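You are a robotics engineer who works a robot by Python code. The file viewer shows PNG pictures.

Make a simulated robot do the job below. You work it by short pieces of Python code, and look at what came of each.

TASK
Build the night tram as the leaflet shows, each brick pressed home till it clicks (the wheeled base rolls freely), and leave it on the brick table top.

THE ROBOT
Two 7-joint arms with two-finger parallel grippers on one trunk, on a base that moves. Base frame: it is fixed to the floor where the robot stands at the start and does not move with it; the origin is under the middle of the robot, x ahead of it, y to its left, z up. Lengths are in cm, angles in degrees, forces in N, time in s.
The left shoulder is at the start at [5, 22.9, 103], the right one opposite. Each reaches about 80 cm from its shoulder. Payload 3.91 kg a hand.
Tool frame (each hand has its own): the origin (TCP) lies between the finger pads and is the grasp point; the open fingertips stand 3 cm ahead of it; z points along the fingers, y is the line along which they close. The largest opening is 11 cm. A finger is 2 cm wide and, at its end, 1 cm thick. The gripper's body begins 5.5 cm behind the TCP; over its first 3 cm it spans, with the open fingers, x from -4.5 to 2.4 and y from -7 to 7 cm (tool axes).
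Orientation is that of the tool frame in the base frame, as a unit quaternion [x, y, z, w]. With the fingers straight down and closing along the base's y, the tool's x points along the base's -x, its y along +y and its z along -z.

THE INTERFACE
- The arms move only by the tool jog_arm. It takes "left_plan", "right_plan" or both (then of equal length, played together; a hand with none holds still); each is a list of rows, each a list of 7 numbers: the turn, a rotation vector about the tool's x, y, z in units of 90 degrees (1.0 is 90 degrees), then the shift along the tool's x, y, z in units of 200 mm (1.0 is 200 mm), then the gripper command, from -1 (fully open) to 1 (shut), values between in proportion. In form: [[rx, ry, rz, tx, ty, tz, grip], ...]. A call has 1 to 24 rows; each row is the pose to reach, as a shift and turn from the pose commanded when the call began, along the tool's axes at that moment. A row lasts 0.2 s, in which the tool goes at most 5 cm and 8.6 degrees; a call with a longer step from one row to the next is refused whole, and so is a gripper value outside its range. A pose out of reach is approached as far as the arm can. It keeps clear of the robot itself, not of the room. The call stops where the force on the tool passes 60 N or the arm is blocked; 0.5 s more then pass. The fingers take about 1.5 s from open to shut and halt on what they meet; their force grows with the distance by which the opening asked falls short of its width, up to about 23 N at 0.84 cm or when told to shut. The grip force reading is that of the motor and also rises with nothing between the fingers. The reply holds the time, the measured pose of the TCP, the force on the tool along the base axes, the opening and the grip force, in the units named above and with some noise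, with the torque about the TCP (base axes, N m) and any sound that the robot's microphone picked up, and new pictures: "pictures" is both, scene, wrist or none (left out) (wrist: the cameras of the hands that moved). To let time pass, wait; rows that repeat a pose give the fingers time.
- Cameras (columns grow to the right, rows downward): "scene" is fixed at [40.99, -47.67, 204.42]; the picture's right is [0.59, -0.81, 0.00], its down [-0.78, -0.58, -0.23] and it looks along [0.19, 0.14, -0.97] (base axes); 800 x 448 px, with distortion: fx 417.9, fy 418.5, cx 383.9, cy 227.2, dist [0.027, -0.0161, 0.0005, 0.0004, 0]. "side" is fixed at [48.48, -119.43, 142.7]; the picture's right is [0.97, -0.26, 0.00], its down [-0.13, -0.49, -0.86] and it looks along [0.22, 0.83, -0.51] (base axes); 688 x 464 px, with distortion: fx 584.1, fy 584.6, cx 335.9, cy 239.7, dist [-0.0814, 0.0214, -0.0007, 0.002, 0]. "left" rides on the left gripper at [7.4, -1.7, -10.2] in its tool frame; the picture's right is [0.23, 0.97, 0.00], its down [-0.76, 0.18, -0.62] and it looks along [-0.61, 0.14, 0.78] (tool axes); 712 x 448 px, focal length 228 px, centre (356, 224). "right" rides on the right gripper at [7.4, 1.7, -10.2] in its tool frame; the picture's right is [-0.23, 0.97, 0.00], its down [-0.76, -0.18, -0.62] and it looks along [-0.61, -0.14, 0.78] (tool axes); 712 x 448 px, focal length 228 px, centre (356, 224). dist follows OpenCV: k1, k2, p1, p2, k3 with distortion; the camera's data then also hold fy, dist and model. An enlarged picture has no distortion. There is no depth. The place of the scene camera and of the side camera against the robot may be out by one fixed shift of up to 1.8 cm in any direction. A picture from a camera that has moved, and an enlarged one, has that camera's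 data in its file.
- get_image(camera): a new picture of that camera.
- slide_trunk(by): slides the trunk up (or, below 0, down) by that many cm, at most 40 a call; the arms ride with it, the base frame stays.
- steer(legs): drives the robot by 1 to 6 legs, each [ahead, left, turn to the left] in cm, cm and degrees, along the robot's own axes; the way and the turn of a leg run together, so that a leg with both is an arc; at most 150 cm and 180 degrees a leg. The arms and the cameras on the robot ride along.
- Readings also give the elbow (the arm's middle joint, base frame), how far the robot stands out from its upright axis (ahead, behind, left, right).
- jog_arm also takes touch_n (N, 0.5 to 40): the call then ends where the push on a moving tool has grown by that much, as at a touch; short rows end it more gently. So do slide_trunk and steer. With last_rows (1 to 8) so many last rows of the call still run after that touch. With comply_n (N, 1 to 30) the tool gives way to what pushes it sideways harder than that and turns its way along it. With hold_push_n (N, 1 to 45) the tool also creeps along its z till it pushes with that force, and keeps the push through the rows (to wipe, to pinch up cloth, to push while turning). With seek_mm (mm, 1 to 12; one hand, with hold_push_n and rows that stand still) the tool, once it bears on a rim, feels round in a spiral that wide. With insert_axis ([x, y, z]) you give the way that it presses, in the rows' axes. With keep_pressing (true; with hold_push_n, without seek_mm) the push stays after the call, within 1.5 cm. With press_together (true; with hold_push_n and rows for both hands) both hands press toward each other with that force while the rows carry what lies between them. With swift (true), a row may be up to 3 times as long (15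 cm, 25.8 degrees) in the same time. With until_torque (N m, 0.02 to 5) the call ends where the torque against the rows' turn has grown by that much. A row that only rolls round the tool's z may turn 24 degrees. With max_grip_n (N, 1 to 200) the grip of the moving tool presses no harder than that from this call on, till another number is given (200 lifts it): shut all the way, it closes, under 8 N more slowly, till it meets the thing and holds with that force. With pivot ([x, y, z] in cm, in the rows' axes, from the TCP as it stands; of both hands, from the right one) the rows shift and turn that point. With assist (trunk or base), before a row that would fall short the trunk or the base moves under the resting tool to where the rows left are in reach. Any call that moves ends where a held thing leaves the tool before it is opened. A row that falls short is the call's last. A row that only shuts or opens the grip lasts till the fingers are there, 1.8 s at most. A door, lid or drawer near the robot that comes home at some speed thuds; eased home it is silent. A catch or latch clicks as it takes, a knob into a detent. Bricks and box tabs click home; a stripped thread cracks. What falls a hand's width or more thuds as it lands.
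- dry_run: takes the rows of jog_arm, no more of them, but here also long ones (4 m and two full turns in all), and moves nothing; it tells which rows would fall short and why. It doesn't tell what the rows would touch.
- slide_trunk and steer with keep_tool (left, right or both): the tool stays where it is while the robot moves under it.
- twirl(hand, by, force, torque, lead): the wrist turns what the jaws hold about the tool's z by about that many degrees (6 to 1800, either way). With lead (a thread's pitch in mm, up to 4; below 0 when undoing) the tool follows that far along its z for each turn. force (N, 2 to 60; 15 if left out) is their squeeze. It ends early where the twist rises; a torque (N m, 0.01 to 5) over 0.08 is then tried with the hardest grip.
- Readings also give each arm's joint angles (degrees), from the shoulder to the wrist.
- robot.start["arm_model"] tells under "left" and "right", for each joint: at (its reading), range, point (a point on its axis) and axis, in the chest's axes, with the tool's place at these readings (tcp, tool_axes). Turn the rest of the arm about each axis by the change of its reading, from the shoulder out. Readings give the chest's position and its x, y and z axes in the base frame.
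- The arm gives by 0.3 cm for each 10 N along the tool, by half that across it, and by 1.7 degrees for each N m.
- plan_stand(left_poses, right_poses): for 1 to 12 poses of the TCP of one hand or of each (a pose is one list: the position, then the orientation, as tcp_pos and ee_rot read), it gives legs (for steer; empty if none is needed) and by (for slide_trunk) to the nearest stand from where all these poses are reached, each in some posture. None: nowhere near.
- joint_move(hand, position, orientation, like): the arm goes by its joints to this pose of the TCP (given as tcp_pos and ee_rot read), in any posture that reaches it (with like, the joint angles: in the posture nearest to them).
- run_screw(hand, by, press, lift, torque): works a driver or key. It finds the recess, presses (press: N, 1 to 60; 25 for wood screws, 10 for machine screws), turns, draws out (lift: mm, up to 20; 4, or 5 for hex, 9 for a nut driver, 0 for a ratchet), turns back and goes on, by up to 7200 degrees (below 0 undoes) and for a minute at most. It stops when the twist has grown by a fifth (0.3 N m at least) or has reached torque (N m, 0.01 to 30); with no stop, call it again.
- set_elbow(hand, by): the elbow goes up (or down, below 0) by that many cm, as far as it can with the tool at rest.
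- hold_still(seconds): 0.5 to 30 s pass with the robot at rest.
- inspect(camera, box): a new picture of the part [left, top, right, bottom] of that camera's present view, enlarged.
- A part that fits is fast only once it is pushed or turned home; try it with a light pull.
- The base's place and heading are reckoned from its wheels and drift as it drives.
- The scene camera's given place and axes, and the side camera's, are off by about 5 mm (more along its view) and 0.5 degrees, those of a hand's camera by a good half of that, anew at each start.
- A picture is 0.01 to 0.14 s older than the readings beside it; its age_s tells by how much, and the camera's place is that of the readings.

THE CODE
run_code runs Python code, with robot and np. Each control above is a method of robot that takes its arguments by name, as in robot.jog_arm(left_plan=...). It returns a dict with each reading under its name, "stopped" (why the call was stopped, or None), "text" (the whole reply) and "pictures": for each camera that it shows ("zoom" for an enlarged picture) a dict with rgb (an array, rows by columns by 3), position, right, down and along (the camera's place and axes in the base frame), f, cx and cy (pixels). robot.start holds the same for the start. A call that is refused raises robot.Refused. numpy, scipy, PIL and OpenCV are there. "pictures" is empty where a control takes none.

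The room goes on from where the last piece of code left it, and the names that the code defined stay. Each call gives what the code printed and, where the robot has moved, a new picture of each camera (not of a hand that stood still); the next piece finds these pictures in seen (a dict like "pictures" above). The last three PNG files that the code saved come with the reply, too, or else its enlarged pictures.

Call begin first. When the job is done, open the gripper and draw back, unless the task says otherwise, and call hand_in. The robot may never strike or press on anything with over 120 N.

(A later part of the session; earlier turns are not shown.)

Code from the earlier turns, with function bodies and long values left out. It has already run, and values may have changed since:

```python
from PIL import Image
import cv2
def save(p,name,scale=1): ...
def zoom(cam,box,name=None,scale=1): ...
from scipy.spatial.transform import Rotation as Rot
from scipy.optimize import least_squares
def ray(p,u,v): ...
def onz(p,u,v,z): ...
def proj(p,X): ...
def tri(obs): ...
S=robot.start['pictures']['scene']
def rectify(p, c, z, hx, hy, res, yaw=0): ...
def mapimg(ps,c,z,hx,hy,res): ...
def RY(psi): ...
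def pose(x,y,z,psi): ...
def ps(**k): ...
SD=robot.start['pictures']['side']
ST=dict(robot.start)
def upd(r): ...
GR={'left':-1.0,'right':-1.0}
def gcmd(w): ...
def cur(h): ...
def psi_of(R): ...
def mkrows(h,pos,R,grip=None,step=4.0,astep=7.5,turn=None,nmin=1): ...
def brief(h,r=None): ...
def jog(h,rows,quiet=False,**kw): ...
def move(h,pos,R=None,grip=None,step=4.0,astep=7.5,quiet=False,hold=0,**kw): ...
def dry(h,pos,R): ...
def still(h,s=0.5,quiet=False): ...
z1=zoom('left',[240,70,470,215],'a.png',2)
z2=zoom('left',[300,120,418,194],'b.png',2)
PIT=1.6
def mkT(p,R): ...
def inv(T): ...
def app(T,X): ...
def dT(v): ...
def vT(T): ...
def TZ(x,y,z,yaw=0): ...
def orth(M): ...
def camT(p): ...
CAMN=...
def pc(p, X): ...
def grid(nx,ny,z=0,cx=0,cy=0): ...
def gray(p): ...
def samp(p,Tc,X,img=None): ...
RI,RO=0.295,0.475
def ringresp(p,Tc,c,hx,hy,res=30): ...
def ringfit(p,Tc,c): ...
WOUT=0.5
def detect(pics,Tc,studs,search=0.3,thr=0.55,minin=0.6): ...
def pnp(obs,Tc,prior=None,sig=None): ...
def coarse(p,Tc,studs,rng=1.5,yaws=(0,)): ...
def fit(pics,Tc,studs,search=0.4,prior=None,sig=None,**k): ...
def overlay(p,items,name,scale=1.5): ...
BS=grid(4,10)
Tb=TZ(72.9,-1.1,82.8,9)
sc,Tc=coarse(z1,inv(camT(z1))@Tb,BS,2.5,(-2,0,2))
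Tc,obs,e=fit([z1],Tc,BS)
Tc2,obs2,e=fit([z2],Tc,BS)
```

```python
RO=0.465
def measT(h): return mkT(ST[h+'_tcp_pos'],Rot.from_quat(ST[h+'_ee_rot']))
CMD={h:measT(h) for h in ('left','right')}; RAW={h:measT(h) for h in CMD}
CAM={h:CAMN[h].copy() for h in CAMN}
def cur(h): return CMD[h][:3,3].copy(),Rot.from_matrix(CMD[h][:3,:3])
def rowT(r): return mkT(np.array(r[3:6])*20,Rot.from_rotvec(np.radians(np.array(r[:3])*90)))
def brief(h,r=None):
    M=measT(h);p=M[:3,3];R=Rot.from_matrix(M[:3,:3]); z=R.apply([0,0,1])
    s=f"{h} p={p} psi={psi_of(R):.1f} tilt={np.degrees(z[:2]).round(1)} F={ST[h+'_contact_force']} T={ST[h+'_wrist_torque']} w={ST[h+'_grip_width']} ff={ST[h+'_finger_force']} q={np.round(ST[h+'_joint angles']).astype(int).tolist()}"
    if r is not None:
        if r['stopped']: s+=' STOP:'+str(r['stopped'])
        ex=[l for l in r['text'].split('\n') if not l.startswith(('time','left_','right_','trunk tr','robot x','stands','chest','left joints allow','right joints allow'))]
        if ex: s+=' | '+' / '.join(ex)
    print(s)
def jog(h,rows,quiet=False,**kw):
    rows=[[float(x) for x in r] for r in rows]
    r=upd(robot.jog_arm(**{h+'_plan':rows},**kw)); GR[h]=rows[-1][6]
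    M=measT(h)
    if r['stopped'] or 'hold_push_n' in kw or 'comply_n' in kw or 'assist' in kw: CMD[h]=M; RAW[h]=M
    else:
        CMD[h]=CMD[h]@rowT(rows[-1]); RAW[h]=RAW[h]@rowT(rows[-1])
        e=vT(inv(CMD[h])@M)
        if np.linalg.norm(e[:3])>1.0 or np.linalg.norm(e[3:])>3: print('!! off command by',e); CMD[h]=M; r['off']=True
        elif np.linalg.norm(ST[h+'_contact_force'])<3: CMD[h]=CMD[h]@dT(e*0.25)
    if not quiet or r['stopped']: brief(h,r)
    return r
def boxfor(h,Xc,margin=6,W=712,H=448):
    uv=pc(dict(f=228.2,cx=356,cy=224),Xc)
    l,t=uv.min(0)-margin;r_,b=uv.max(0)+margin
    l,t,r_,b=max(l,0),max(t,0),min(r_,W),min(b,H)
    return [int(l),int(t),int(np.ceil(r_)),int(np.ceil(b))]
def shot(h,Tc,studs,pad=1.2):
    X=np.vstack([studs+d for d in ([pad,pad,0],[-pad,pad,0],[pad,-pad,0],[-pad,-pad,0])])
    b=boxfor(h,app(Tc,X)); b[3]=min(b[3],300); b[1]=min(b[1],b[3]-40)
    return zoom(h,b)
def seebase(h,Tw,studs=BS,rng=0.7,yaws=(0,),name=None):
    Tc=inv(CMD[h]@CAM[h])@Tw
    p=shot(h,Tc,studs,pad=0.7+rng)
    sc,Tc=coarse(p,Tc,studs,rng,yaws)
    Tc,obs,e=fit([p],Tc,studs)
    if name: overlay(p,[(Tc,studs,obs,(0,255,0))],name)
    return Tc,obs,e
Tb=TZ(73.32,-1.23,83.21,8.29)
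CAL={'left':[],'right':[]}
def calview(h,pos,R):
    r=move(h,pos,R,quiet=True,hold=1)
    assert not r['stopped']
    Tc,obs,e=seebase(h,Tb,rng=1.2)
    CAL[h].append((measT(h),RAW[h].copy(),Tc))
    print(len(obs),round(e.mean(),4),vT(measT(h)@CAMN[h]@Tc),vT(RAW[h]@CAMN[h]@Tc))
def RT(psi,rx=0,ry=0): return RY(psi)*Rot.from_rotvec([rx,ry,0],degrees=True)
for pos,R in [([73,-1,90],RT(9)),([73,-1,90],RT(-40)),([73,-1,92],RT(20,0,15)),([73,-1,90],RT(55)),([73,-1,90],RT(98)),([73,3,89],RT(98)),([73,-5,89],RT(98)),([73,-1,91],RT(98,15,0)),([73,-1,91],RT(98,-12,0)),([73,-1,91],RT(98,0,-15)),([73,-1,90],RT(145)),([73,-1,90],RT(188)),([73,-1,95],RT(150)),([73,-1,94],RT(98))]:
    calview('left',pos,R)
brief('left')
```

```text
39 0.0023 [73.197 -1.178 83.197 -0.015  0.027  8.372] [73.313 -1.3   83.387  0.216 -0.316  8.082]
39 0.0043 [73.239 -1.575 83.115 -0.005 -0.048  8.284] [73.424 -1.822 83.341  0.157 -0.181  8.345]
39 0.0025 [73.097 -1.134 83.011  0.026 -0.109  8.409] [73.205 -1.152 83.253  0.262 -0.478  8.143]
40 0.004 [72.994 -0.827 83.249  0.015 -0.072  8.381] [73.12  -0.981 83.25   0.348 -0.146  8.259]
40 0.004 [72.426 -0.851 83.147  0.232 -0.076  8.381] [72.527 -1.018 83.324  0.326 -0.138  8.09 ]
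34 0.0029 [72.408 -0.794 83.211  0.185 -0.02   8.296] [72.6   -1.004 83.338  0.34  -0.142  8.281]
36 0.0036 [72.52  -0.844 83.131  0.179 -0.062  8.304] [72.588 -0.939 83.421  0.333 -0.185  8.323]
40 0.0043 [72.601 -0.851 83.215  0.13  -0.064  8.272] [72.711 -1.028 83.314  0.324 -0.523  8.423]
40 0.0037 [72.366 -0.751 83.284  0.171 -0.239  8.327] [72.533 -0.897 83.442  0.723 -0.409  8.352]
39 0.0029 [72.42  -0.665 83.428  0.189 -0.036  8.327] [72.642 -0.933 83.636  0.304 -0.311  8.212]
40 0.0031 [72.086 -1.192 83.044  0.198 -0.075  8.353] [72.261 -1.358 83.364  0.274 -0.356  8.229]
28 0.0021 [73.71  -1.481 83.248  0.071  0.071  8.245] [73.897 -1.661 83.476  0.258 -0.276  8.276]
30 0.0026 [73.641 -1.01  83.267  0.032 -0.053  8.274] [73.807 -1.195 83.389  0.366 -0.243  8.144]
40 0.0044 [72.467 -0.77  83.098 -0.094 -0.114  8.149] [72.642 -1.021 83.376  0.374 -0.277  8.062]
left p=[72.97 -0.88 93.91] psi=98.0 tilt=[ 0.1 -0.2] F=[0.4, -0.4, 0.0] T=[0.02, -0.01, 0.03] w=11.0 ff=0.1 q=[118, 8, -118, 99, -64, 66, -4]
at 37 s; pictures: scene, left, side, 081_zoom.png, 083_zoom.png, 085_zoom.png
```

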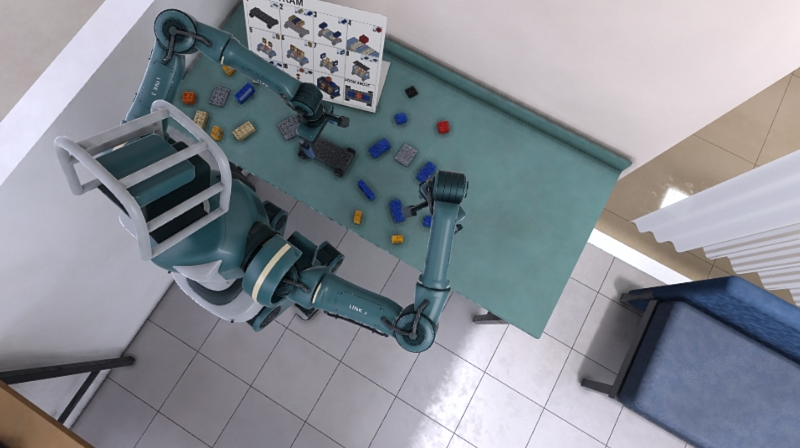

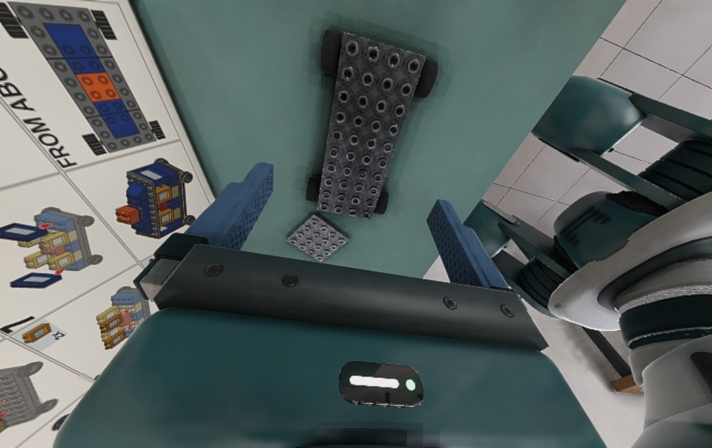

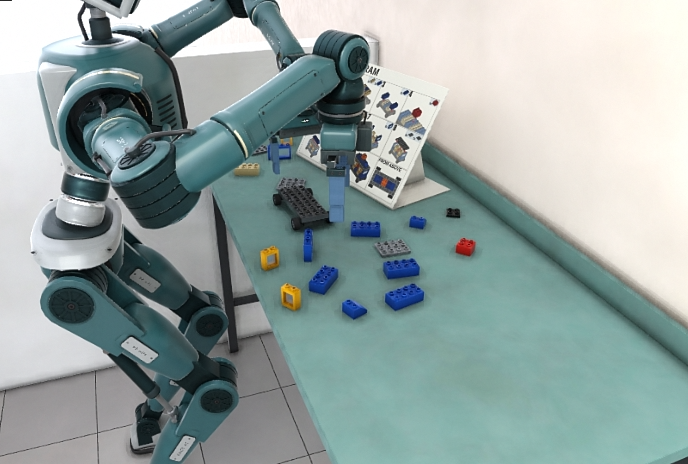

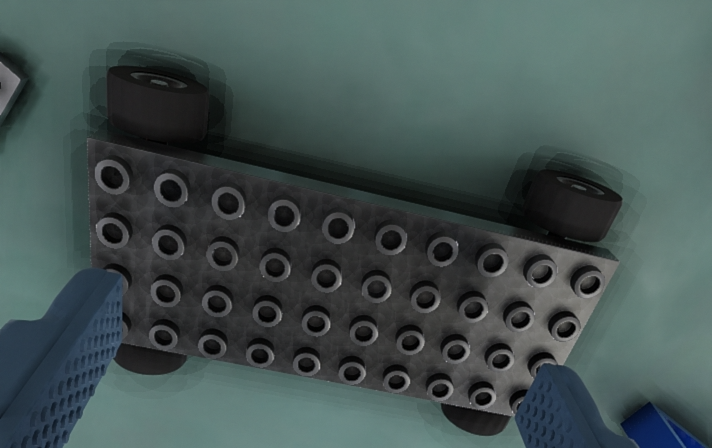

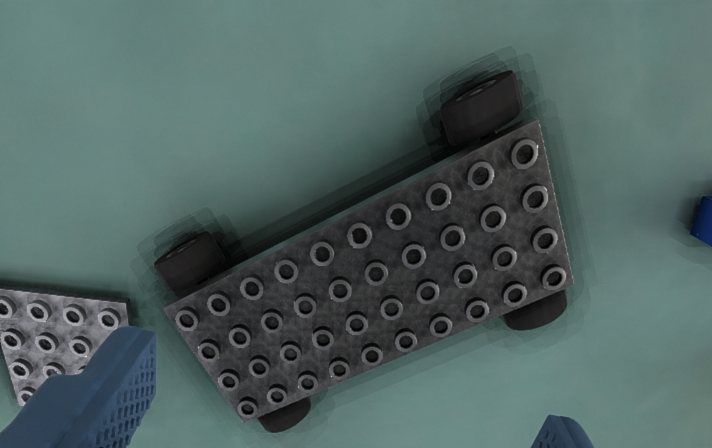

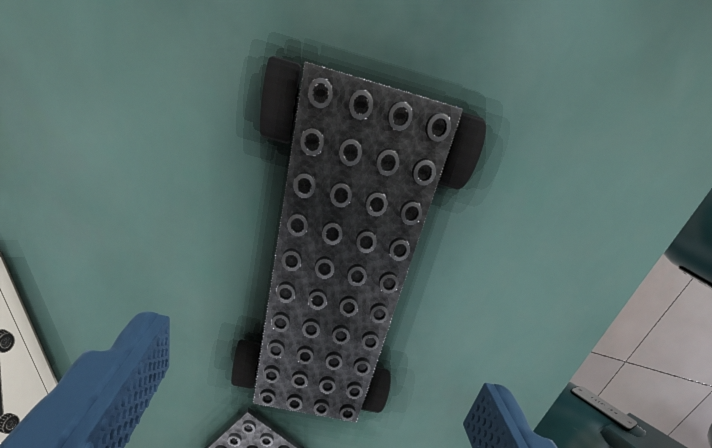

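```python
def handeye(h,use=0):
    data=[]
    for M,Rw,Tc in CAL[h]:
        d=vT(inv(Tb)@M@CAM[h]@Tc)
        Tc=Tc@TZ(-np.round(d[0]/1.6)*1.6,-np.round(d[1]/1.6)*1.6,0)
        data.append(((M,Rw)[use],Tc))
    def res(v):
        C=CAMN[h]@dT(v[:6]);B=Tb@dT(v[6:]);e=[]
        for M,Tc in data: e+=list(vT(inv(M)@B@inv(Tc)@inv(C))/np.array([.05,.05,.05,.12,.12,.12]))
        return np.r_[e,v[:3]/0.4,v[3:6]/0.4]
    s=least_squares(res,np.zeros(12))
    e=s.fun[:-6].reshape(-1,6)*np.array([.05,.05,.05,.12,.12,.12])
    C=CAMN[h]@dT(s.x[:6])
    print(h,'cam pos',C[:3,3],'d',s.x[:6],'base',vT(Tb@dT(s.x[6:])),'rms',e.std(0),'sd',np.sqrt(np.diag(np.linalg.inv(s.jac.T@s.jac)))[:6])
    return C,Tb@dT(s.x[6:])
handeye('left',1)
CAM['left'],Tb=handeye('left',0)
move('left',[66,26,100],80)
move('right',[72,-15,100],-60)
for pos,R in [([73,-1,93],RT(-82)),([73,-1,90],RT(-40)),([73,-1,90],RT(8)),([73,-1,92],RT(-10,0,15)),([73,-1,90],RT(-82)),([73,3,89],RT(-82)),([73,-5,89],RT(-82)),([73,-1,91],RT(-82,15,0)),([73,-1,91],RT(-82,-15,0)),([73,-1,91],RT(-82,0,-15)),([73,-1,90],RT(-125)),([73,-1,90],RT(-172)),([73,-1,95],RT(-130)),([73,-1,94],RT(-82))]:
    calview('right',pos,R)
handeye('right',1)
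CAM['right'],TbR=handeye('right',0)
brief('right')
Image.new('RGB',(8,8)).save('a.png')
```

```text
left cam pos [ 7.474 -1.444 -9.528] d [ 0.266 -0.431  0.516  0.094 -1.071  1.44 ] base [73.483 -1.126 82.703  0.237 -0.249  6.414] rms [0.302 0.547 0.106 0.204 0.147 0.112] sd [0.031 0.063 0.08  0.04  0.121 0.154]
left cam pos [ 7.493 -1.466 -9.688] d [ 0.249 -0.349  0.377  0.061 -0.869  1.224] base [73.319 -0.966 82.674  0.022 -0.017  6.791] rms [0.295 0.533 0.126 0.166 0.155 0.066] sd [0.031 0.063 0.08  0.04  0.121 0.154]
left p=[ 66.05  25.92 100.2 ] psi=80.2 tilt=[-0.2  0. ] F=[-0.3, 0.4, 0.0] T=[0.01, 0.03, 0.01] w=11.0 ff=0.0 q=[135, 65, -123, 129, -71, 86, -42]
right p=[ 71.98 -14.73 100.11] psi=-60.0 tilt=[-0.3  0.2] F=[-0.1, 0.3, 0.2] T=[0.02, 0.01, -0.05] w=11.03 ff=0.0 q=[107, 42, -95, 114, -75, 91, -49]
40 0.0047 [72.739 -1.61  83.271 -0.424 -0.216  8.156] [72.882 -1.793 83.02  -0.148 -0.45   8.29 ]
40 0.0044 [72.897 -1.569 83.142  0.013 -0.377  8.158] [72.91  -1.69  83.102  0.093 -0.384  8.178]
35 0.0024 [72.732  0.191 83.12   0.452 -0.373  8.021] [72.813  0.048 83.037  0.152 -0.115  7.791]
39 0.003 [72.843 -1.371 83.21   0.11  -0.505  7.952] [72.898 -1.668 83.035  0.029 -0.26   7.88 ]
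36 0.0036 [72.537 -0.005 83.199 -0.425 -0.318  8.048] [72.518 -0.118 83.028 -0.395 -0.338  8.138]
32 0.0032 [72.513  0.055 83.092 -0.389 -0.428  8.107] [72.623 -0.138 82.983 -0.258 -0.549  8.068]
33 0.003 [72.718 -1.64  83.136 -0.333 -0.362  8.06 ] [72.793 -1.628 82.934 -0.404 -0.442  8.016]
36 0.0032 [72.558  0.049 83.285 -0.437 -0.336  8.152] [72.597 -0.131 83.033 -0.611 -0.259  8.054]
40 0.0046 [72.905 -1.615 83.197 -0.308 -0.285  8.062] [72.846 -1.773 83.064 -0.448  0.037  7.992]
40 0.0031 [72.727 -1.666 83.193 -0.219 -0.461  8.116] [72.831 -1.848 83.035 -0.306 -0.418  8.302]
40 0.0029 [72.71  -1.545 83.231 -0.513 -0.208  7.994] [72.646 -1.679 83.024 -0.531  0.016  7.978]
38 0.0022 [72.517 -1.478 83.236 -0.386  0.313  7.949] [72.709 -1.564 83.045 -0.449  0.31   8.041]
36 0.0029 [72.352 -0.008 83.188 -0.555 -0.074  8.177] [72.386 -0.225 83.002 -0.659  0.117  7.892]
40 0.0046 [72.812 -1.655 83.294 -0.346 -0.434  8.152] [72.8   -1.794 82.988 -0.499 -0.243  8.073]
right cam pos [  7.049   2.022 -10.595] d [ 0.393  0.456 -0.141  0.186 -0.196 -0.494] base [73.24  -1.838 83.395 -0.116  0.135  8.308] rms [0.316 0.323 0.062 0.147 0.1   0.125] sd [0.032 0.061 0.077 0.047 0.118 0.152]
right cam pos [  7.046   1.991 -10.662] d [ 0.364  0.506 -0.187  0.246 -0.239 -0.409] base [73.165 -1.678 83.627 -0.037  0.037  8.246] rms [0.298 0.311 0.065 0.072 0.079 0.071] sd [0.032 0.061 0.077 0.047 0.119 0.152]
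right p=[73.05 -1.03 94.13] psi=-82.0 tilt=[0.1 0.1] F=[0.4, 0.0, -0.8] T=[-0.02, -0.05, 0.0] w=11.03 ff=0.2 q=[105, 17, -103, 101, -77, 79, -16]
at 63 s; pictures: scene, right, left, side, a.png
```

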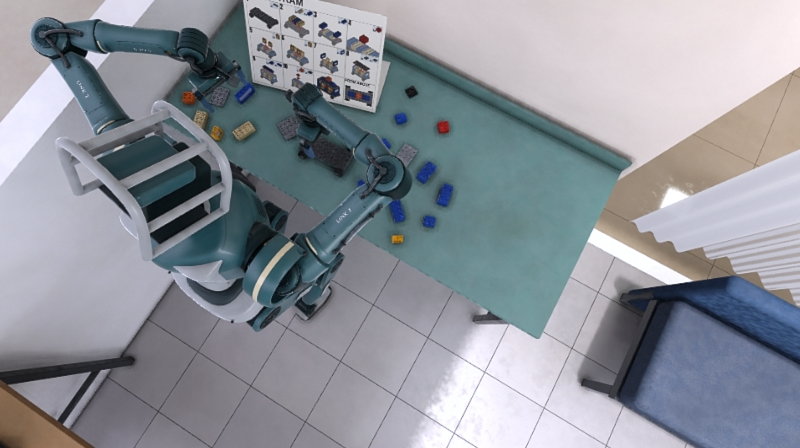

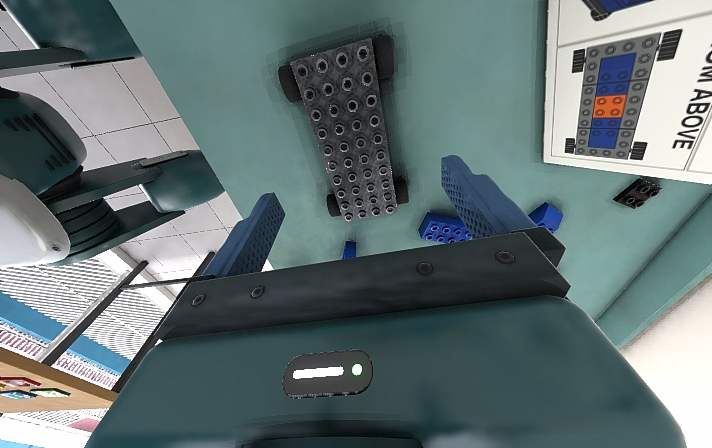

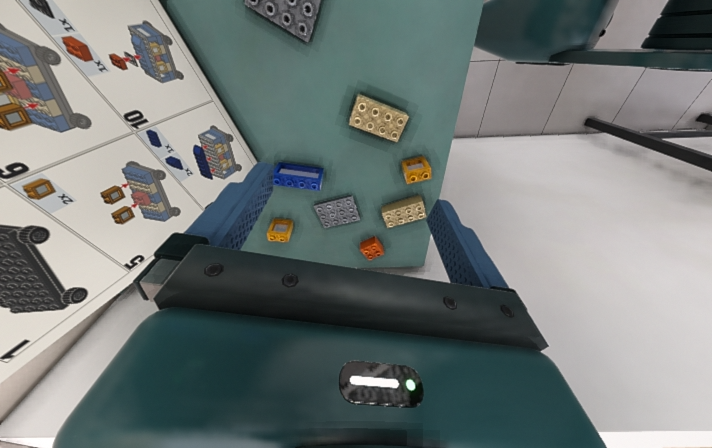

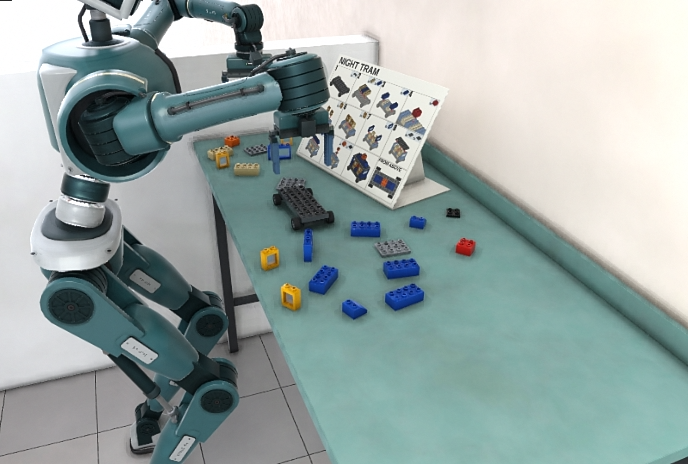

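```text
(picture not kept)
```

```python
for i in (11,12): M,Rw,Tc=CAL['left'][i]; CAL['left'][i]=(M,Rw,Tc@TZ(-1.6,0,0))
for i in (2,4,5,7,12): M,Rw,Tc=CAL['right'][i]; CAL['right'][i]=(M,Rw,Tc@TZ(0,-1.6,0))
Tb=TZ(72.8,-1.3,83.21,8.29)
def handeye(h,use=0):
    data=[((M,Rw)[use],Tc) for M,Rw,Tc in CAL[h]]
    def res(v):
        C=CAMN[h]@dT(v[:6]);B=Tb@dT(v[6:]);e=[]
        for M,Tc in data: e+=list(vT(inv(M)@B@inv(Tc)@inv(C))/np.array([.05,.05,.05,.12,.12,.12]))
        return np.r_[e,v[:3]/0.4,v[3:6]/0.4]
    s=least_squares(res,np.zeros(12))
    e=s.fun[:-6].reshape(-1,6)*np.array([.05,.05,.05,.12,.12,.12])
    C=CAMN[h]@dT(s.x[:6])
    print(h,'cam pos',C[:3,3],'d',s.x[:6],'base',vT(Tb@dT(s.x[6:])),'rms',e.std(0))
    return C,Tb@dT(s.x[6:])
handeye('left',1);CAM['left'],TbL=handeye('left',0)
handeye('right',1);CAM['right'],TbR=handeye('right',0)
print(ST['left_elbow'],ST['chest position'])
# partition top edge: seen in scene (line) and side (line)
for uv in [(10,155),(100,50),(40,118)]:
    o,d=ray(S,*uv)
    best=None
    for z in np.arange(85,130,0.25):
        X=o+d*(z-o[2])/d[2]; q=proj(SD,X)[0]
        vline=np.interp(q[0],[0,200,378],[68,54,41])
        if best is None or abs(q[1]-vline)<best[0]: best=(abs(q[1]-vline),X,q)
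    print(best)
zoom('scene',[0,0,300,220],'a.png',1.5);
```

```text
left cam pos [  7.978  -1.866 -10.56 ] d [-0.031 -0.244 -0.656  0.062 -0.084  0.178] base [72.852 -1.559 83.727  0.282 -0.262  8.041] rms [0.042 0.046 0.055 0.114 0.101 0.116]
left cam pos [  7.994  -1.895 -10.725] d [-0.055 -0.159 -0.798  0.028  0.134 -0.06 ] base [72.695 -1.399 83.707  0.071 -0.028  8.444] rms [0.05  0.039 0.067 0.056 0.086 0.065]
right cam pos [  7.494   1.807 -10.454] d [ 0.083  0.068 -0.271  0.188 -0.182 -0.438] base [72.814 -1.572 83.255 -0.123  0.074  8.274] rms [0.058 0.037 0.039 0.141 0.103 0.126]
right cam pos [  7.492   1.773 -10.521] d [ 0.051  0.118 -0.317  0.247 -0.207 -0.379] base [72.739 -1.411 83.487 -0.045 -0.023  8.243] rms [0.043 0.044 0.064 0.078 0.067 0.07 ]
[48.68, 50.27, 120.31] [32.51, 0.04, 110.71]
(np.float64(0.06396309186156657), array([ 19.522,  53.425, 105.25 ]), array([71.303, 62.945]))
(np.float64(0.056620656371435985), array([ 54.634,  58.212, 104.   ]), array([199.218,  53.998]))
(np.float64(0.2485069957754149), array([ 31.013,  55.462, 104.75 ]), array([114.987,  59.702]))
at 63 s; pictures: a.png
```

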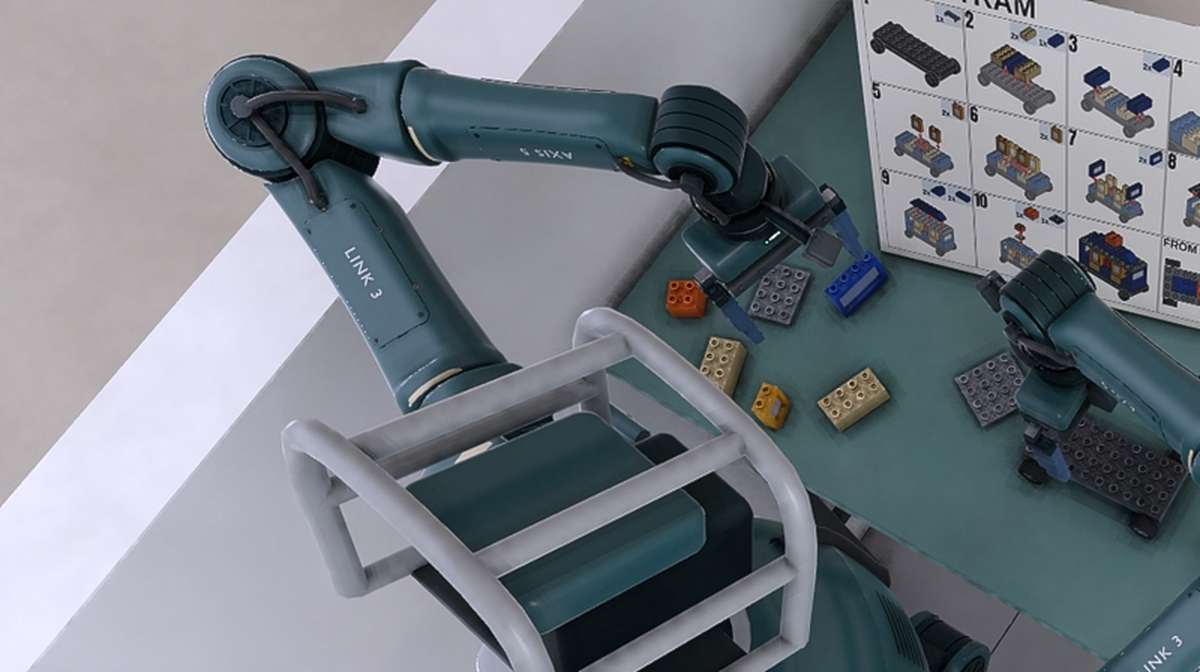

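```python
def rel(h,v,grip=None,n=None,hold=0,quiet=False,**kw):
    # v: tool-frame shift (cm) + rotvec (deg)
    v=np.r_[v,np.zeros(6-len(v))]; g=GR[h] if grip is None else grip
    if n is None: n=max(1,int(np.ceil(np.linalg.norm(v[:3])/3)),int(np.ceil(np.linalg.norm(v[3:])/7)))
    rows=[list(v[3:]*k/n/90)+list(v[:3]*k/n/20)+[g] for k in range(1,n+1)]
    return jog(h,rows+[rows[-1]]*hold,quiet,**kw)
def grip(h,w,n=2,quiet=False,**kw):
    g=1.0 if w is None else gcmd(w)
    return jog(h,[[0,0,0,0,0,0,g]]*n,quiet,**kw)
move('right',[63.5,-4,92],-82,grip=gcmd(3))
move('right',[63.5,-4,85],-82)
r=rel('right',[0,0,4],n=20,touch_n=3)
print(r['text'])
still('right',1)
pT=zoom('right',[180,60,560,290],'a.png',2)
```

```text
right p=[63.51 -4.03 92.08] psi=-82.1 tilt=[0.2 0.1] F=[-0.1, -0.8, 0.2] T=[-0.02, 0.0, 0.01] w=3.79 ff=0.1 q=[107, 22, -105, 124, -82, 74, 0]
right p=[63.33 -3.96 84.94] psi=-82.0 tilt=[0. 0.] F=[0.2, 0.6, -0.5] T=[-0.02, -0.01, 0.0] w=3.01 ff=0.1 q=[99, 20, -112, 122, -93, 70, 4]
right p=[63.4 -3.9 83. ] psi=-82.0 tilt=[0. 0.] F=[0.1, 0.2, -0.3] T=[0.02, -0.04, 0.0] w=3.01 ff=0.1 q=[96, 20, -114, 121, -96, 68, 4] STOP:stopped in row 12 (right hand): the force on the tool changed by as much as was asked; the commanded pose now lies on the row's line, as far along as the tool got | stopped in row 12 (right hand): the force on the tool changed by as much as was asked; the commanded pose now lies on the row's line, as far along as the tool got
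time: 67.5
left_tcp_pos: [66.04, 25.89, 100.17]
left_ee_rot: [-0.644, 0.765, 0.001, -0.001]
left_contact_force: [-0.4, 0.7, 0.9]
left_wrist_torque: [-0.01, -0.01, -0.04]
left_grip_width: 11.0
left_finger_force: 0.0
left_joint angles: [135.5, 65.0, -123.0, 128.9, -70.2, 86.5, -41.8]
left_elbow: [48.58, 50.13, 120.35]
right_tcp_pos: [63.4, -3.9, 83.0]
right_ee_rot: [0.656, 0.755, 0.0, 0.0]
right_contact_force: [0.1, 0.2, -0.3]
right_wrist_torque: [0.02, -0.04, 0.0]
right_grip_width: 3.01
right_finger_force: 0.1
right_joint angles: [96.5, 19.5, -114.0, 121.4, -96.2, 68.3, 3.7]
right_elbow: [67.2, -31.31, 113.33]
right joints allow a turn about the tool's z of: [170.0, -170.0]
trunk travel left (down, up): [-32.8, 17.5]
robot x, y, heading: [32.72, -0.2, -0.4]
stands out: [40.6, 29.5, 57.1, 37.8]
chest position: [32.51, 0.04, 110.74]
chest axes: [[1.0, -0.0029, 0.0], [0.0029, 1.0, 0.0], [0.0, 0.0, 1.0]]
stopped in row 12 (right hand): the force on the tool changed by as much as was asked; the commanded pose now lies on the row's line, as far along as the tool got
right p=[63.32 -3.96 83.08] psi=-82.0 tilt=[0. 0.] F=[0.0, -0.4, -0.1] T=[0.01, -0.01, -0.02] w=3.01 ff=0.1 q=[96, 20, -114, 122, -96, 68, 4]
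at 69 s; pictures: scene, right, side, a.png
```

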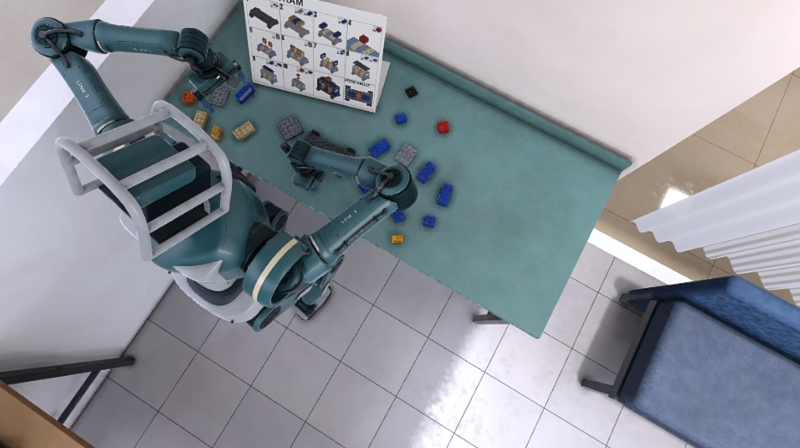

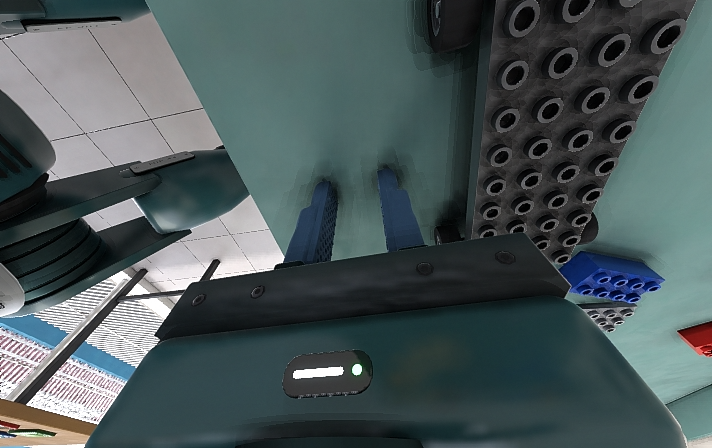

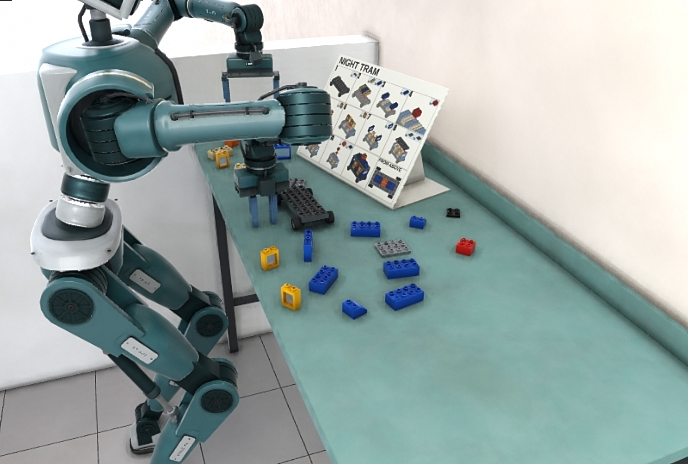

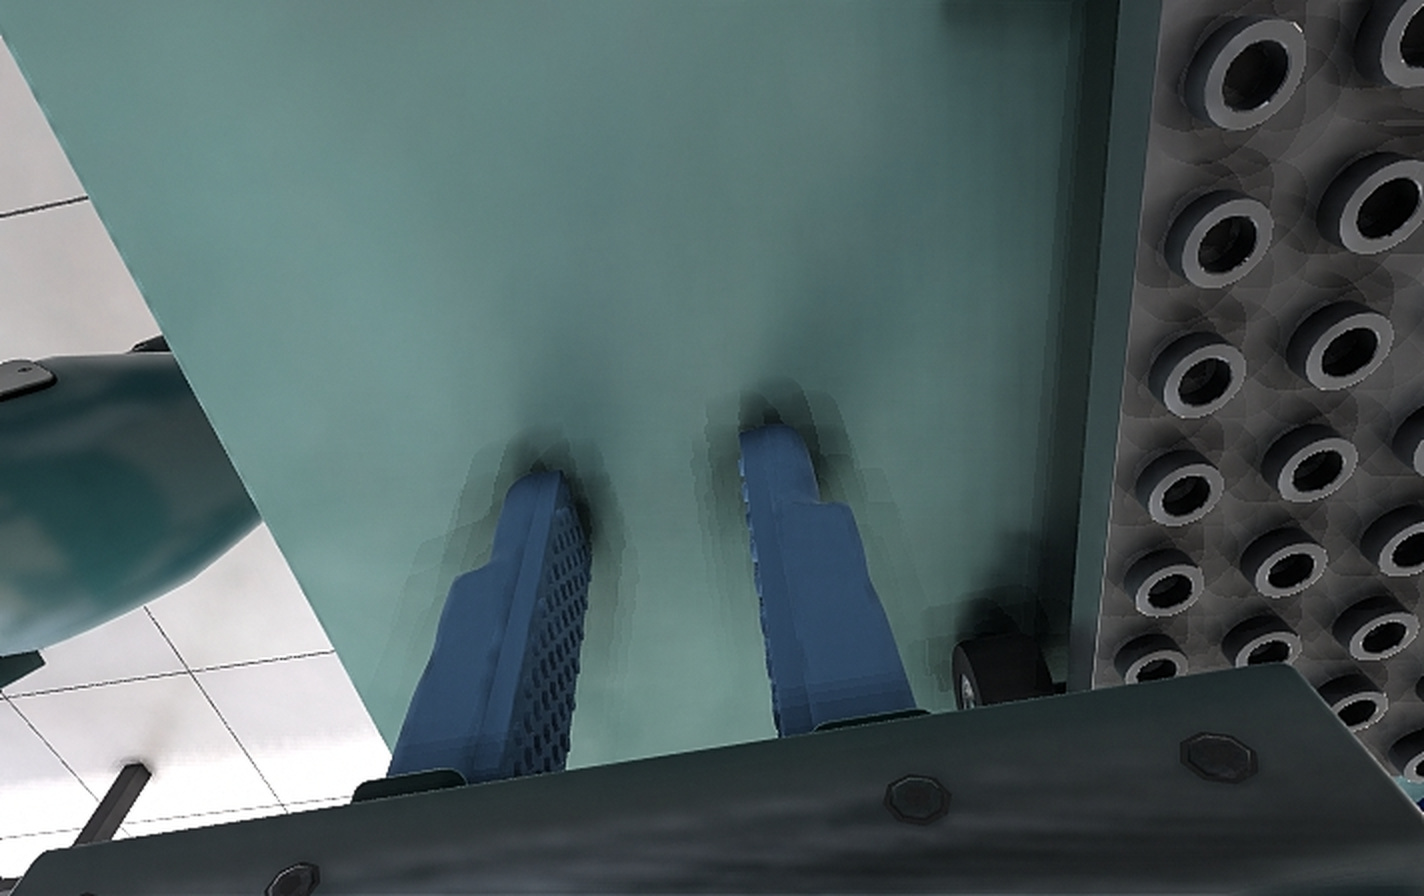

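```python
Tc,obs,e=seebase('right',TbR,rng=0.5);print(len(obs),e.mean(),vT(measT('right')@CAM['right']@Tc),'in tool',(CAM['right']@Tc)[:3,3])
def drawbox(im,p,Tc,lo,hi,col,scale):
    import itertools
    C=np.array(list(itertools.product(*zip(lo,hi))))
    uv=(pc(p,app(Tc,C))+.5)*scale-.5
    for i in range(8):
        for j in range(i):
            if bin(i^j).count('1')==1: cv2.line(im,tuple(np.round(uv[i]*16).astype(int)),tuple(np.round(uv[j]*16).astype(int)),col,1,cv2.LINE_AA,4)
im=overlay(pT,[],None,2)
for s in (1,-1): drawbox(im,pT,inv(CAM['right']),(-1,s*1.505,0),(1,s*2.505,3),(255,255,0),2)
drawbox(im,pT,Tc,(-3.2,-8,-1.1),(3.2,8,-0.45),(255,0,0),2)
Image.fromarray(im).save('a.png')
rel('right',[0,0,-12],quiet=True)
move('right',[85,-14,91],-105,grip=gcmd(8.5))
# parts: stud grid in own frame (x count, y count), body height
def Part(kind,x,y,yaw):
    nx,ny,hh={'b24':(4,2,1.92),'b22':(2,2,1.92),'w2':(2,1,3.84),'w4':(4,1,3.84),'p34':(4,3,.64),'p44':(4,4,.64),'p22':(2,2,.64),'sl':(2,2,1.92)}[kind]
    st=grid(nx,ny) if kind!='sl' else grid(2,1,cy=-0.8)
    return dict(kind=kind,nx=nx,ny=ny,h=hh,studs=st,T=TZ(x,y,80+hh+0.45,yaw))
PARTS=dict(blueA=Part('b24',84.5,-14.2,-15),blueB=Part('b24',86.7,-31,0),blueC=Part('b24',84,-40,13),blueD=Part('b24',71,-31,47),g34R=Part('p34',88,-22.5,1))
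for n in ('blueA','g34R','blueB'):
    q=PARTS[n]
    Tc,obs,e=seebase('right',q['T'],q['studs'],rng=1.5,yaws=(-6,-3,0,3,6),name='b.png' if n=='blueA' else None)
    if n=='blueA': TcA=Tc
    if Tc is not None: print(n,len(obs),e.mean(),vT(measT('right')@CAM['right']@Tc),np.mean([[o['q'],o['ri'],o['ro'],o['fi'],o['fo']] for o in obs],0))
pA=shot('right',TcA,PARTS['blueA']['studs'],2)
im=overlay(pA,[],None,2);drawbox(im,pA,TcA,(-3.2,-1.6,-2.37),(3.2,1.6,-0.45),(255,255,0),2);Image.fromarray(im).save('c.png')
```

```text
27 0.002715105027314032 [72.667 -1.325 83.573  0.122 -0.153  8.379] in tool [ 1.304  9.623 -0.493]
right p=[ 84.98 -14.26  90.79] psi=-105.3 tilt=[0. 0.] F=[-0.7, 0.4, 0.1] T=[-0.01, 0.01, -0.01] w=8.5 ff=0.2 q=[100, 29, -107, 83, -79, 79, -23]
blueA 8 0.0016292357828629417 [ 84.029 -13.933  82.143  -0.069  -0.252 -17.839] [0.956 0.302 0.461 1.    0.987]
g34R 9 0.0016440692381877514 [ 87.322 -21.92   80.914  -0.093  -0.13    1.41 ] [0.937 0.303 0.458 1.    0.944]
at 72 s; pictures: scene, right, side, a.png, b.png, c.png
```

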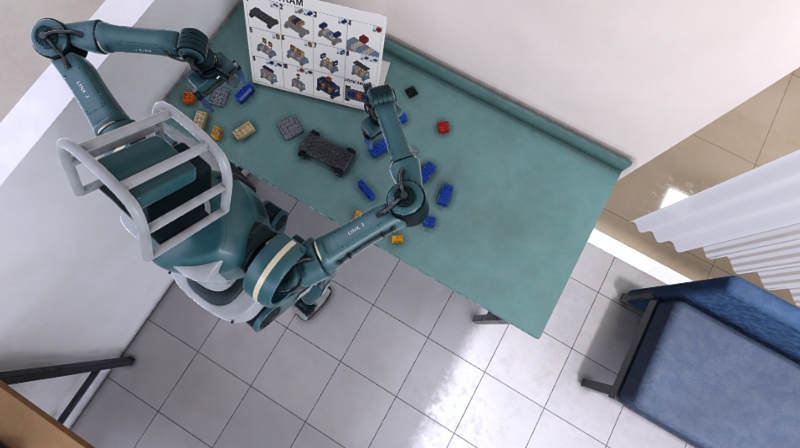

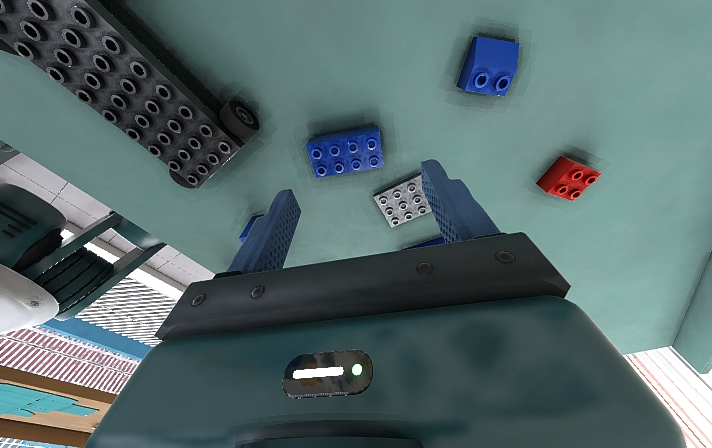

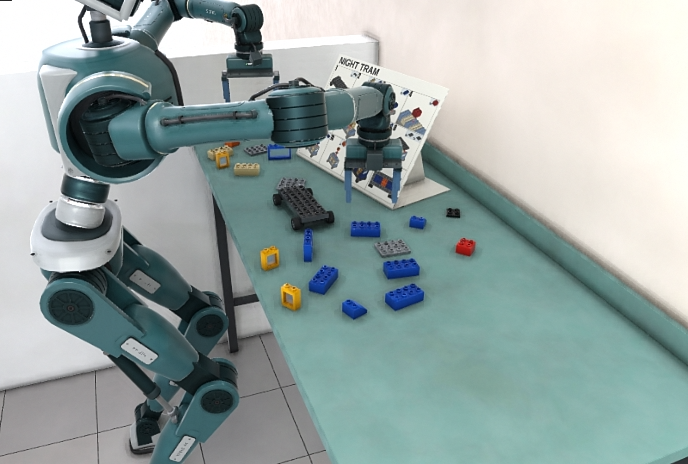

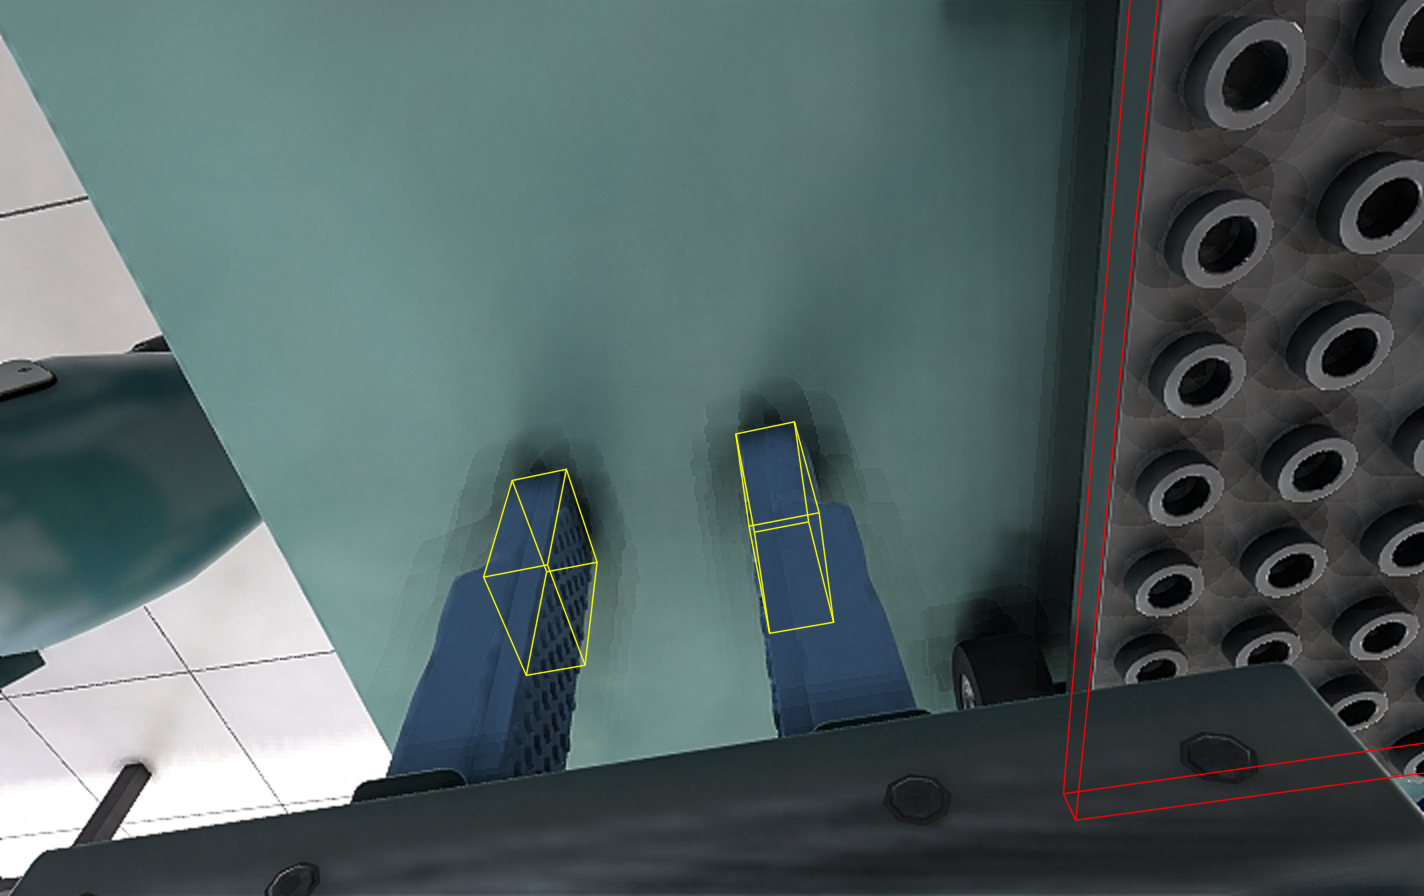

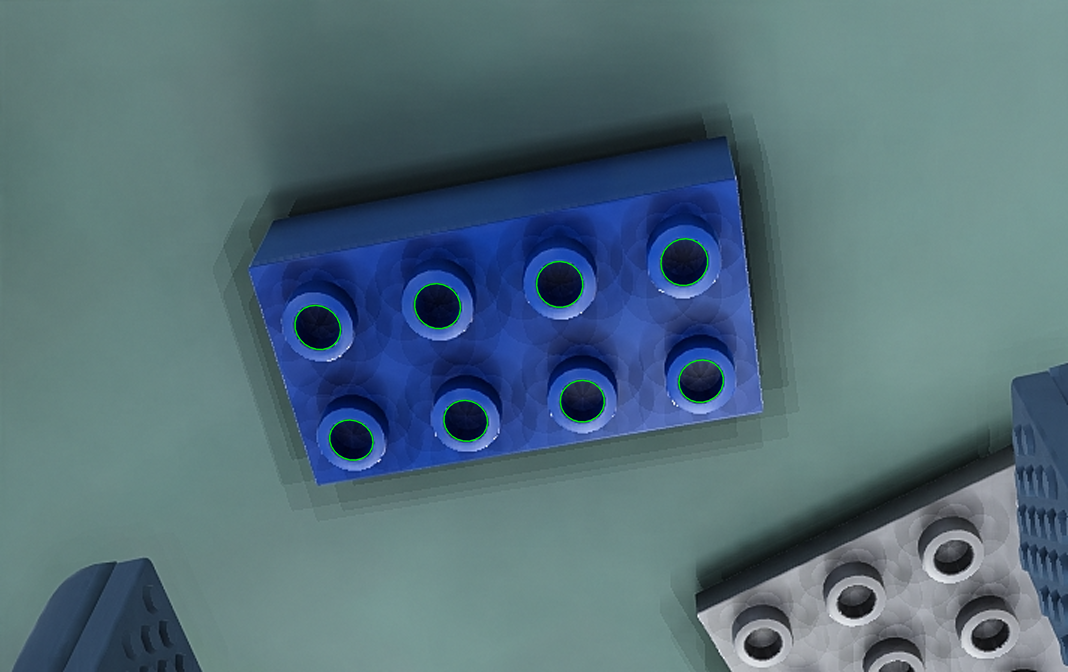

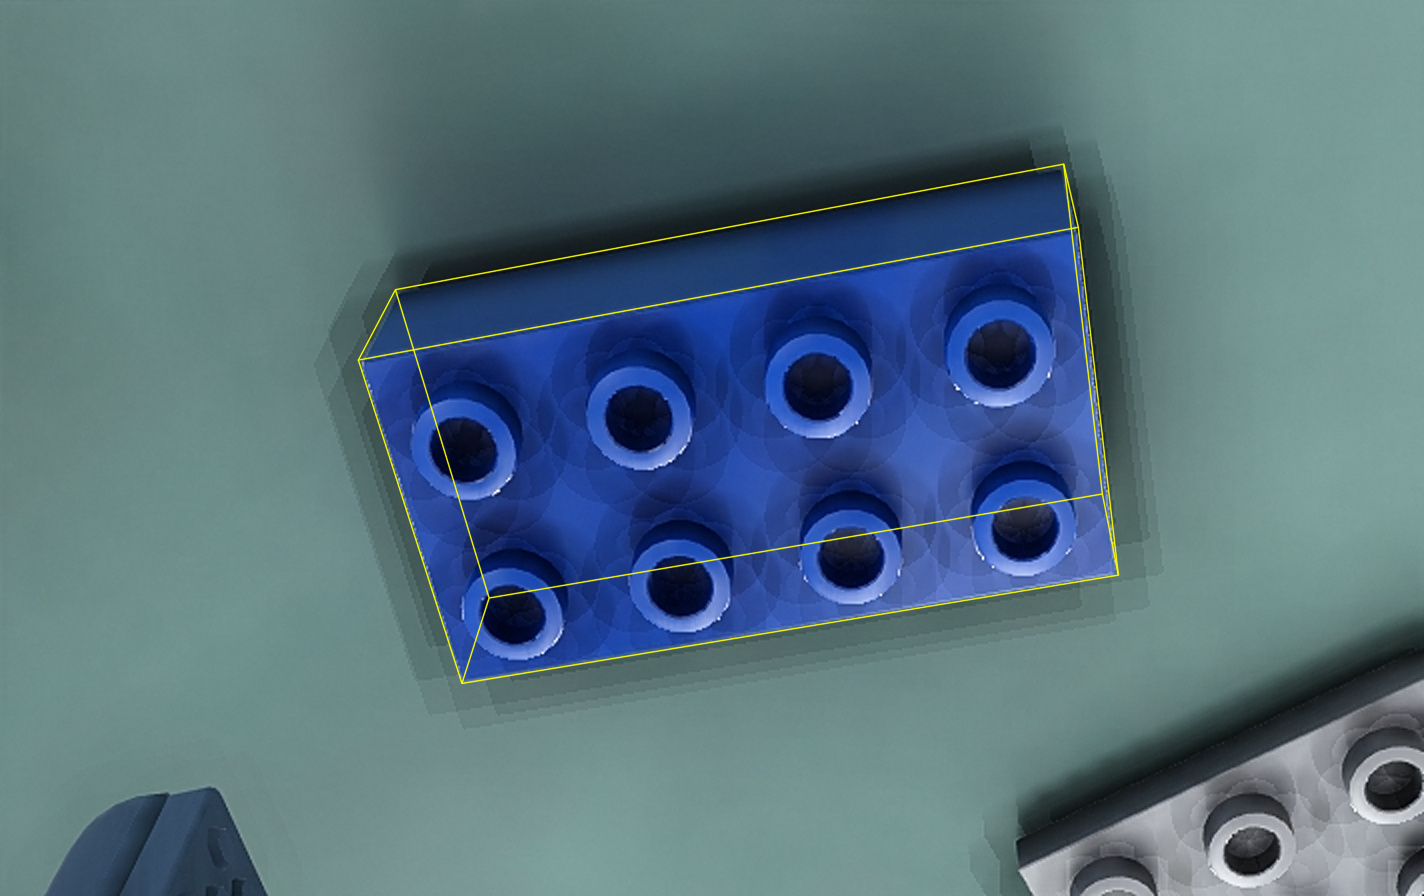

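```python
SH=0.45
Tc,obs,e=seebase('right',TbR,rng=0.5);print('base',len(obs),vT(measT('right')@CAM['right']@Tc),'blueA in base',vT(inv(Tc)@TcA))
TIP={'right':3.1,'left':3.1}
def pbox(q): return np.array([-q['nx']*.8,-q['ny']*.8,-SH-q['h']]),np.array([q['nx']*.8,q['ny']*.8,-SH])
def hidden(Xc,boxes):
    # Xc camera-frame points; boxes: (Tc,lo,hi)
    out=np.zeros(len(Xc),bool)
    for T,lo,hi in boxes:
        U=inv(T);o=U[:3,3];P=app(U,Xc);d=P-o
        with np.errstate(divide='ignore',invalid='ignore'):
            t1=(np.array(lo)-o)/d;t2=(np.array(hi)-o)/d
        tn=np.minimum(t1,t2).max(1);tf=np.maximum(t1,t2).min(1)
        out|=(tn<tf)&(tn<0.997)&(tf>0)
    return out
def handboxes(h):
    w=ST[h+'_grip_width']/2;T=inv(CAM[h])
    return [(T,(-1,w,0),(1,w+1,3.05)),(T,(-1,-w-1,0),(1,-w,3.05)),(T,(-1.1,w,-6),(1.1,w+1.7,1)),(T,(-1.1,-w-1.7,-6),(1.1,-w,1))]
def visible(h,Tc,studs,boxes):
    ok=np.ones(len(studs),bool)
    for d in ([.33,0,0],[-.33,0,0],[0,.33,0],[0,-.33,0]):
        Xc=app(Tc,studs+d); ok&=~hidden(Xc,boxes+handboxes(h))
        uv=pc(dict(f=228.2,cx=356,cy=224),Xc)
        lim=(np.interp(uv[:,0],[190,525],[277,232]) if h=='right' else np.interp(uv[:,0],[190,515],[243,288]))
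        ok&=(uv[:,1]<lim)&(uv[:,1]>2)&(Xc[:,2]>3)
    return studs[ok]
def upright(T,z=None):
    yaw=np.degrees(np.arctan2(T[1,0]-T[0,1],T[0,0]+T[1,1])); return TZ(T[0,3],T[1,3],T[2,3] if z is None else z,yaw)
ZT=79.9
def drawpart(im,p,Tc,q,col=(255,255,0),scale=1.5): drawbox(im,p,Tc,*pbox(q),col,scale)
def seepart(h,n,rng=1.2,yaws=(-9,-6,-3,0,3,6,9),name=None):
    q=PARTS[n]; Wc=CMD[h]@CAM[h]
    Tc=inv(Wc)@upright(q['T'],ZT+q['h']+SH)
    p=shot(h,Tc,np.vstack([q['studs'],q['studs']-[0,0,q['h']]]),pad=1.2+rng)
    if rng>0.4: sc,Tc=coarse(p,Tc,q['studs'],rng,yaws)
    Tc2,obs,e=fit([p],Tc,q['studs'],prior=Tc,sig=[5,5,.2,.25,.25,30])
    if Tc2 is None:
        overlay(p,[(Tc,q['studs'],obs,(0,255,0))],'a.png'); raise RuntimeError('part not found '+n)
    Tc=Tc2
    q['T']=Wc@Tc
    if name:
        im=overlay(p,[(Tc,q['studs'],obs,(0,255,0))],None);drawpart(im,p,Tc,q);Image.fromarray(im).save(name)
    print(n,'n',len(obs),'/',len(q['studs']),'e',round(e.mean(),4),'world',vT(q['T']))
    return CAM[h]@Tc
def graspT(h,q,a,depth,off=(0,0)):
    # tool pose in the part frame; a = tool psi relative to the part's yaw
    return mkT([off[0],off[1],-SH-depth+TIP[h]],RY(a))
def moveT(h,T,**k): return move(h,T[:3,3],Rot.from_matrix(T[:3,:3]),**k)
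def lineup(h,n,a,depth,clear=0.6,w=None,off=(0,0),name='a.png'):
    q=PARTS[n];G=graspT(h,q,a,depth,off)
    span=(q['nx'] if abs(abs(a)-90)<1 else q['ny'])*1.6
    w=span+1.6 if w is None else w
    q['G']=G;q['span']=span;q['depth']=depth;q['up']=depth+SH+clear
    seepart(h,n)
    moveT(h,upright(q['T'])@TZ(0,0,q['up'])@G,grip=gcmd(w),quiet=True,hold=1,step=2.5)
    for it in range(3):
        Tt=seepart(h,n,rng=0.3,name=name)
        Tg=upright(q['T'])@TZ(0,0,q['up'])@G; e=vT(inv(CMD[h])@Tg); print('  err',e)
        if np.abs(e[:3]).max()<0.06 and np.abs(e[3:]).max()<0.5: break
        moveT(h,Tg,quiet=True,hold=1)
    brief(h)
lineup('right','blueA',-90,1.35)
```

```text
base 30 [72.798 -1.433 83.341 -0.15  -0.147  8.244] blueA in base [  9.32  -13.978  -1.26    0.039  -0.078 -26.083]
blueA n 8 / 8 e 0.0015 world [ 84.043 -13.739  82.302   0.002  -0.025 -17.758]
blueA n 8 / 8 e 0.0023 world [ 83.945 -13.905  82.207  -0.052  -0.076 -18.063]
  err [-0.227 -0.032  0.085 -0.057  0.03   0.33 ]
blueA n 8 / 8 e 0.0033 world [ 83.871 -13.782  82.223  -0.088  -0.093 -17.801]
  err [ 0.114 -0.132 -0.005 -0.034  0.046 -0.282]
blueA n 8 / 8 e 0.0024 world [ 83.917 -13.868  82.241  -0.083  -0.075 -17.666]
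  err [-0.052  0.046 -0.016 -0.057  0.029 -0.219]
right p=[ 83.94 -13.87  85.93] psi=-108.1 tilt=[-0.3 -0. ] F=[0.1, -0.1, 0.4] T=[-0.01, -0.02, 0.02] w=8.02 ff=0.1 q=[97, 28, -111, 85, -82, 74, -18]
at 74 s; pictures: scene, right, side, a.png
```

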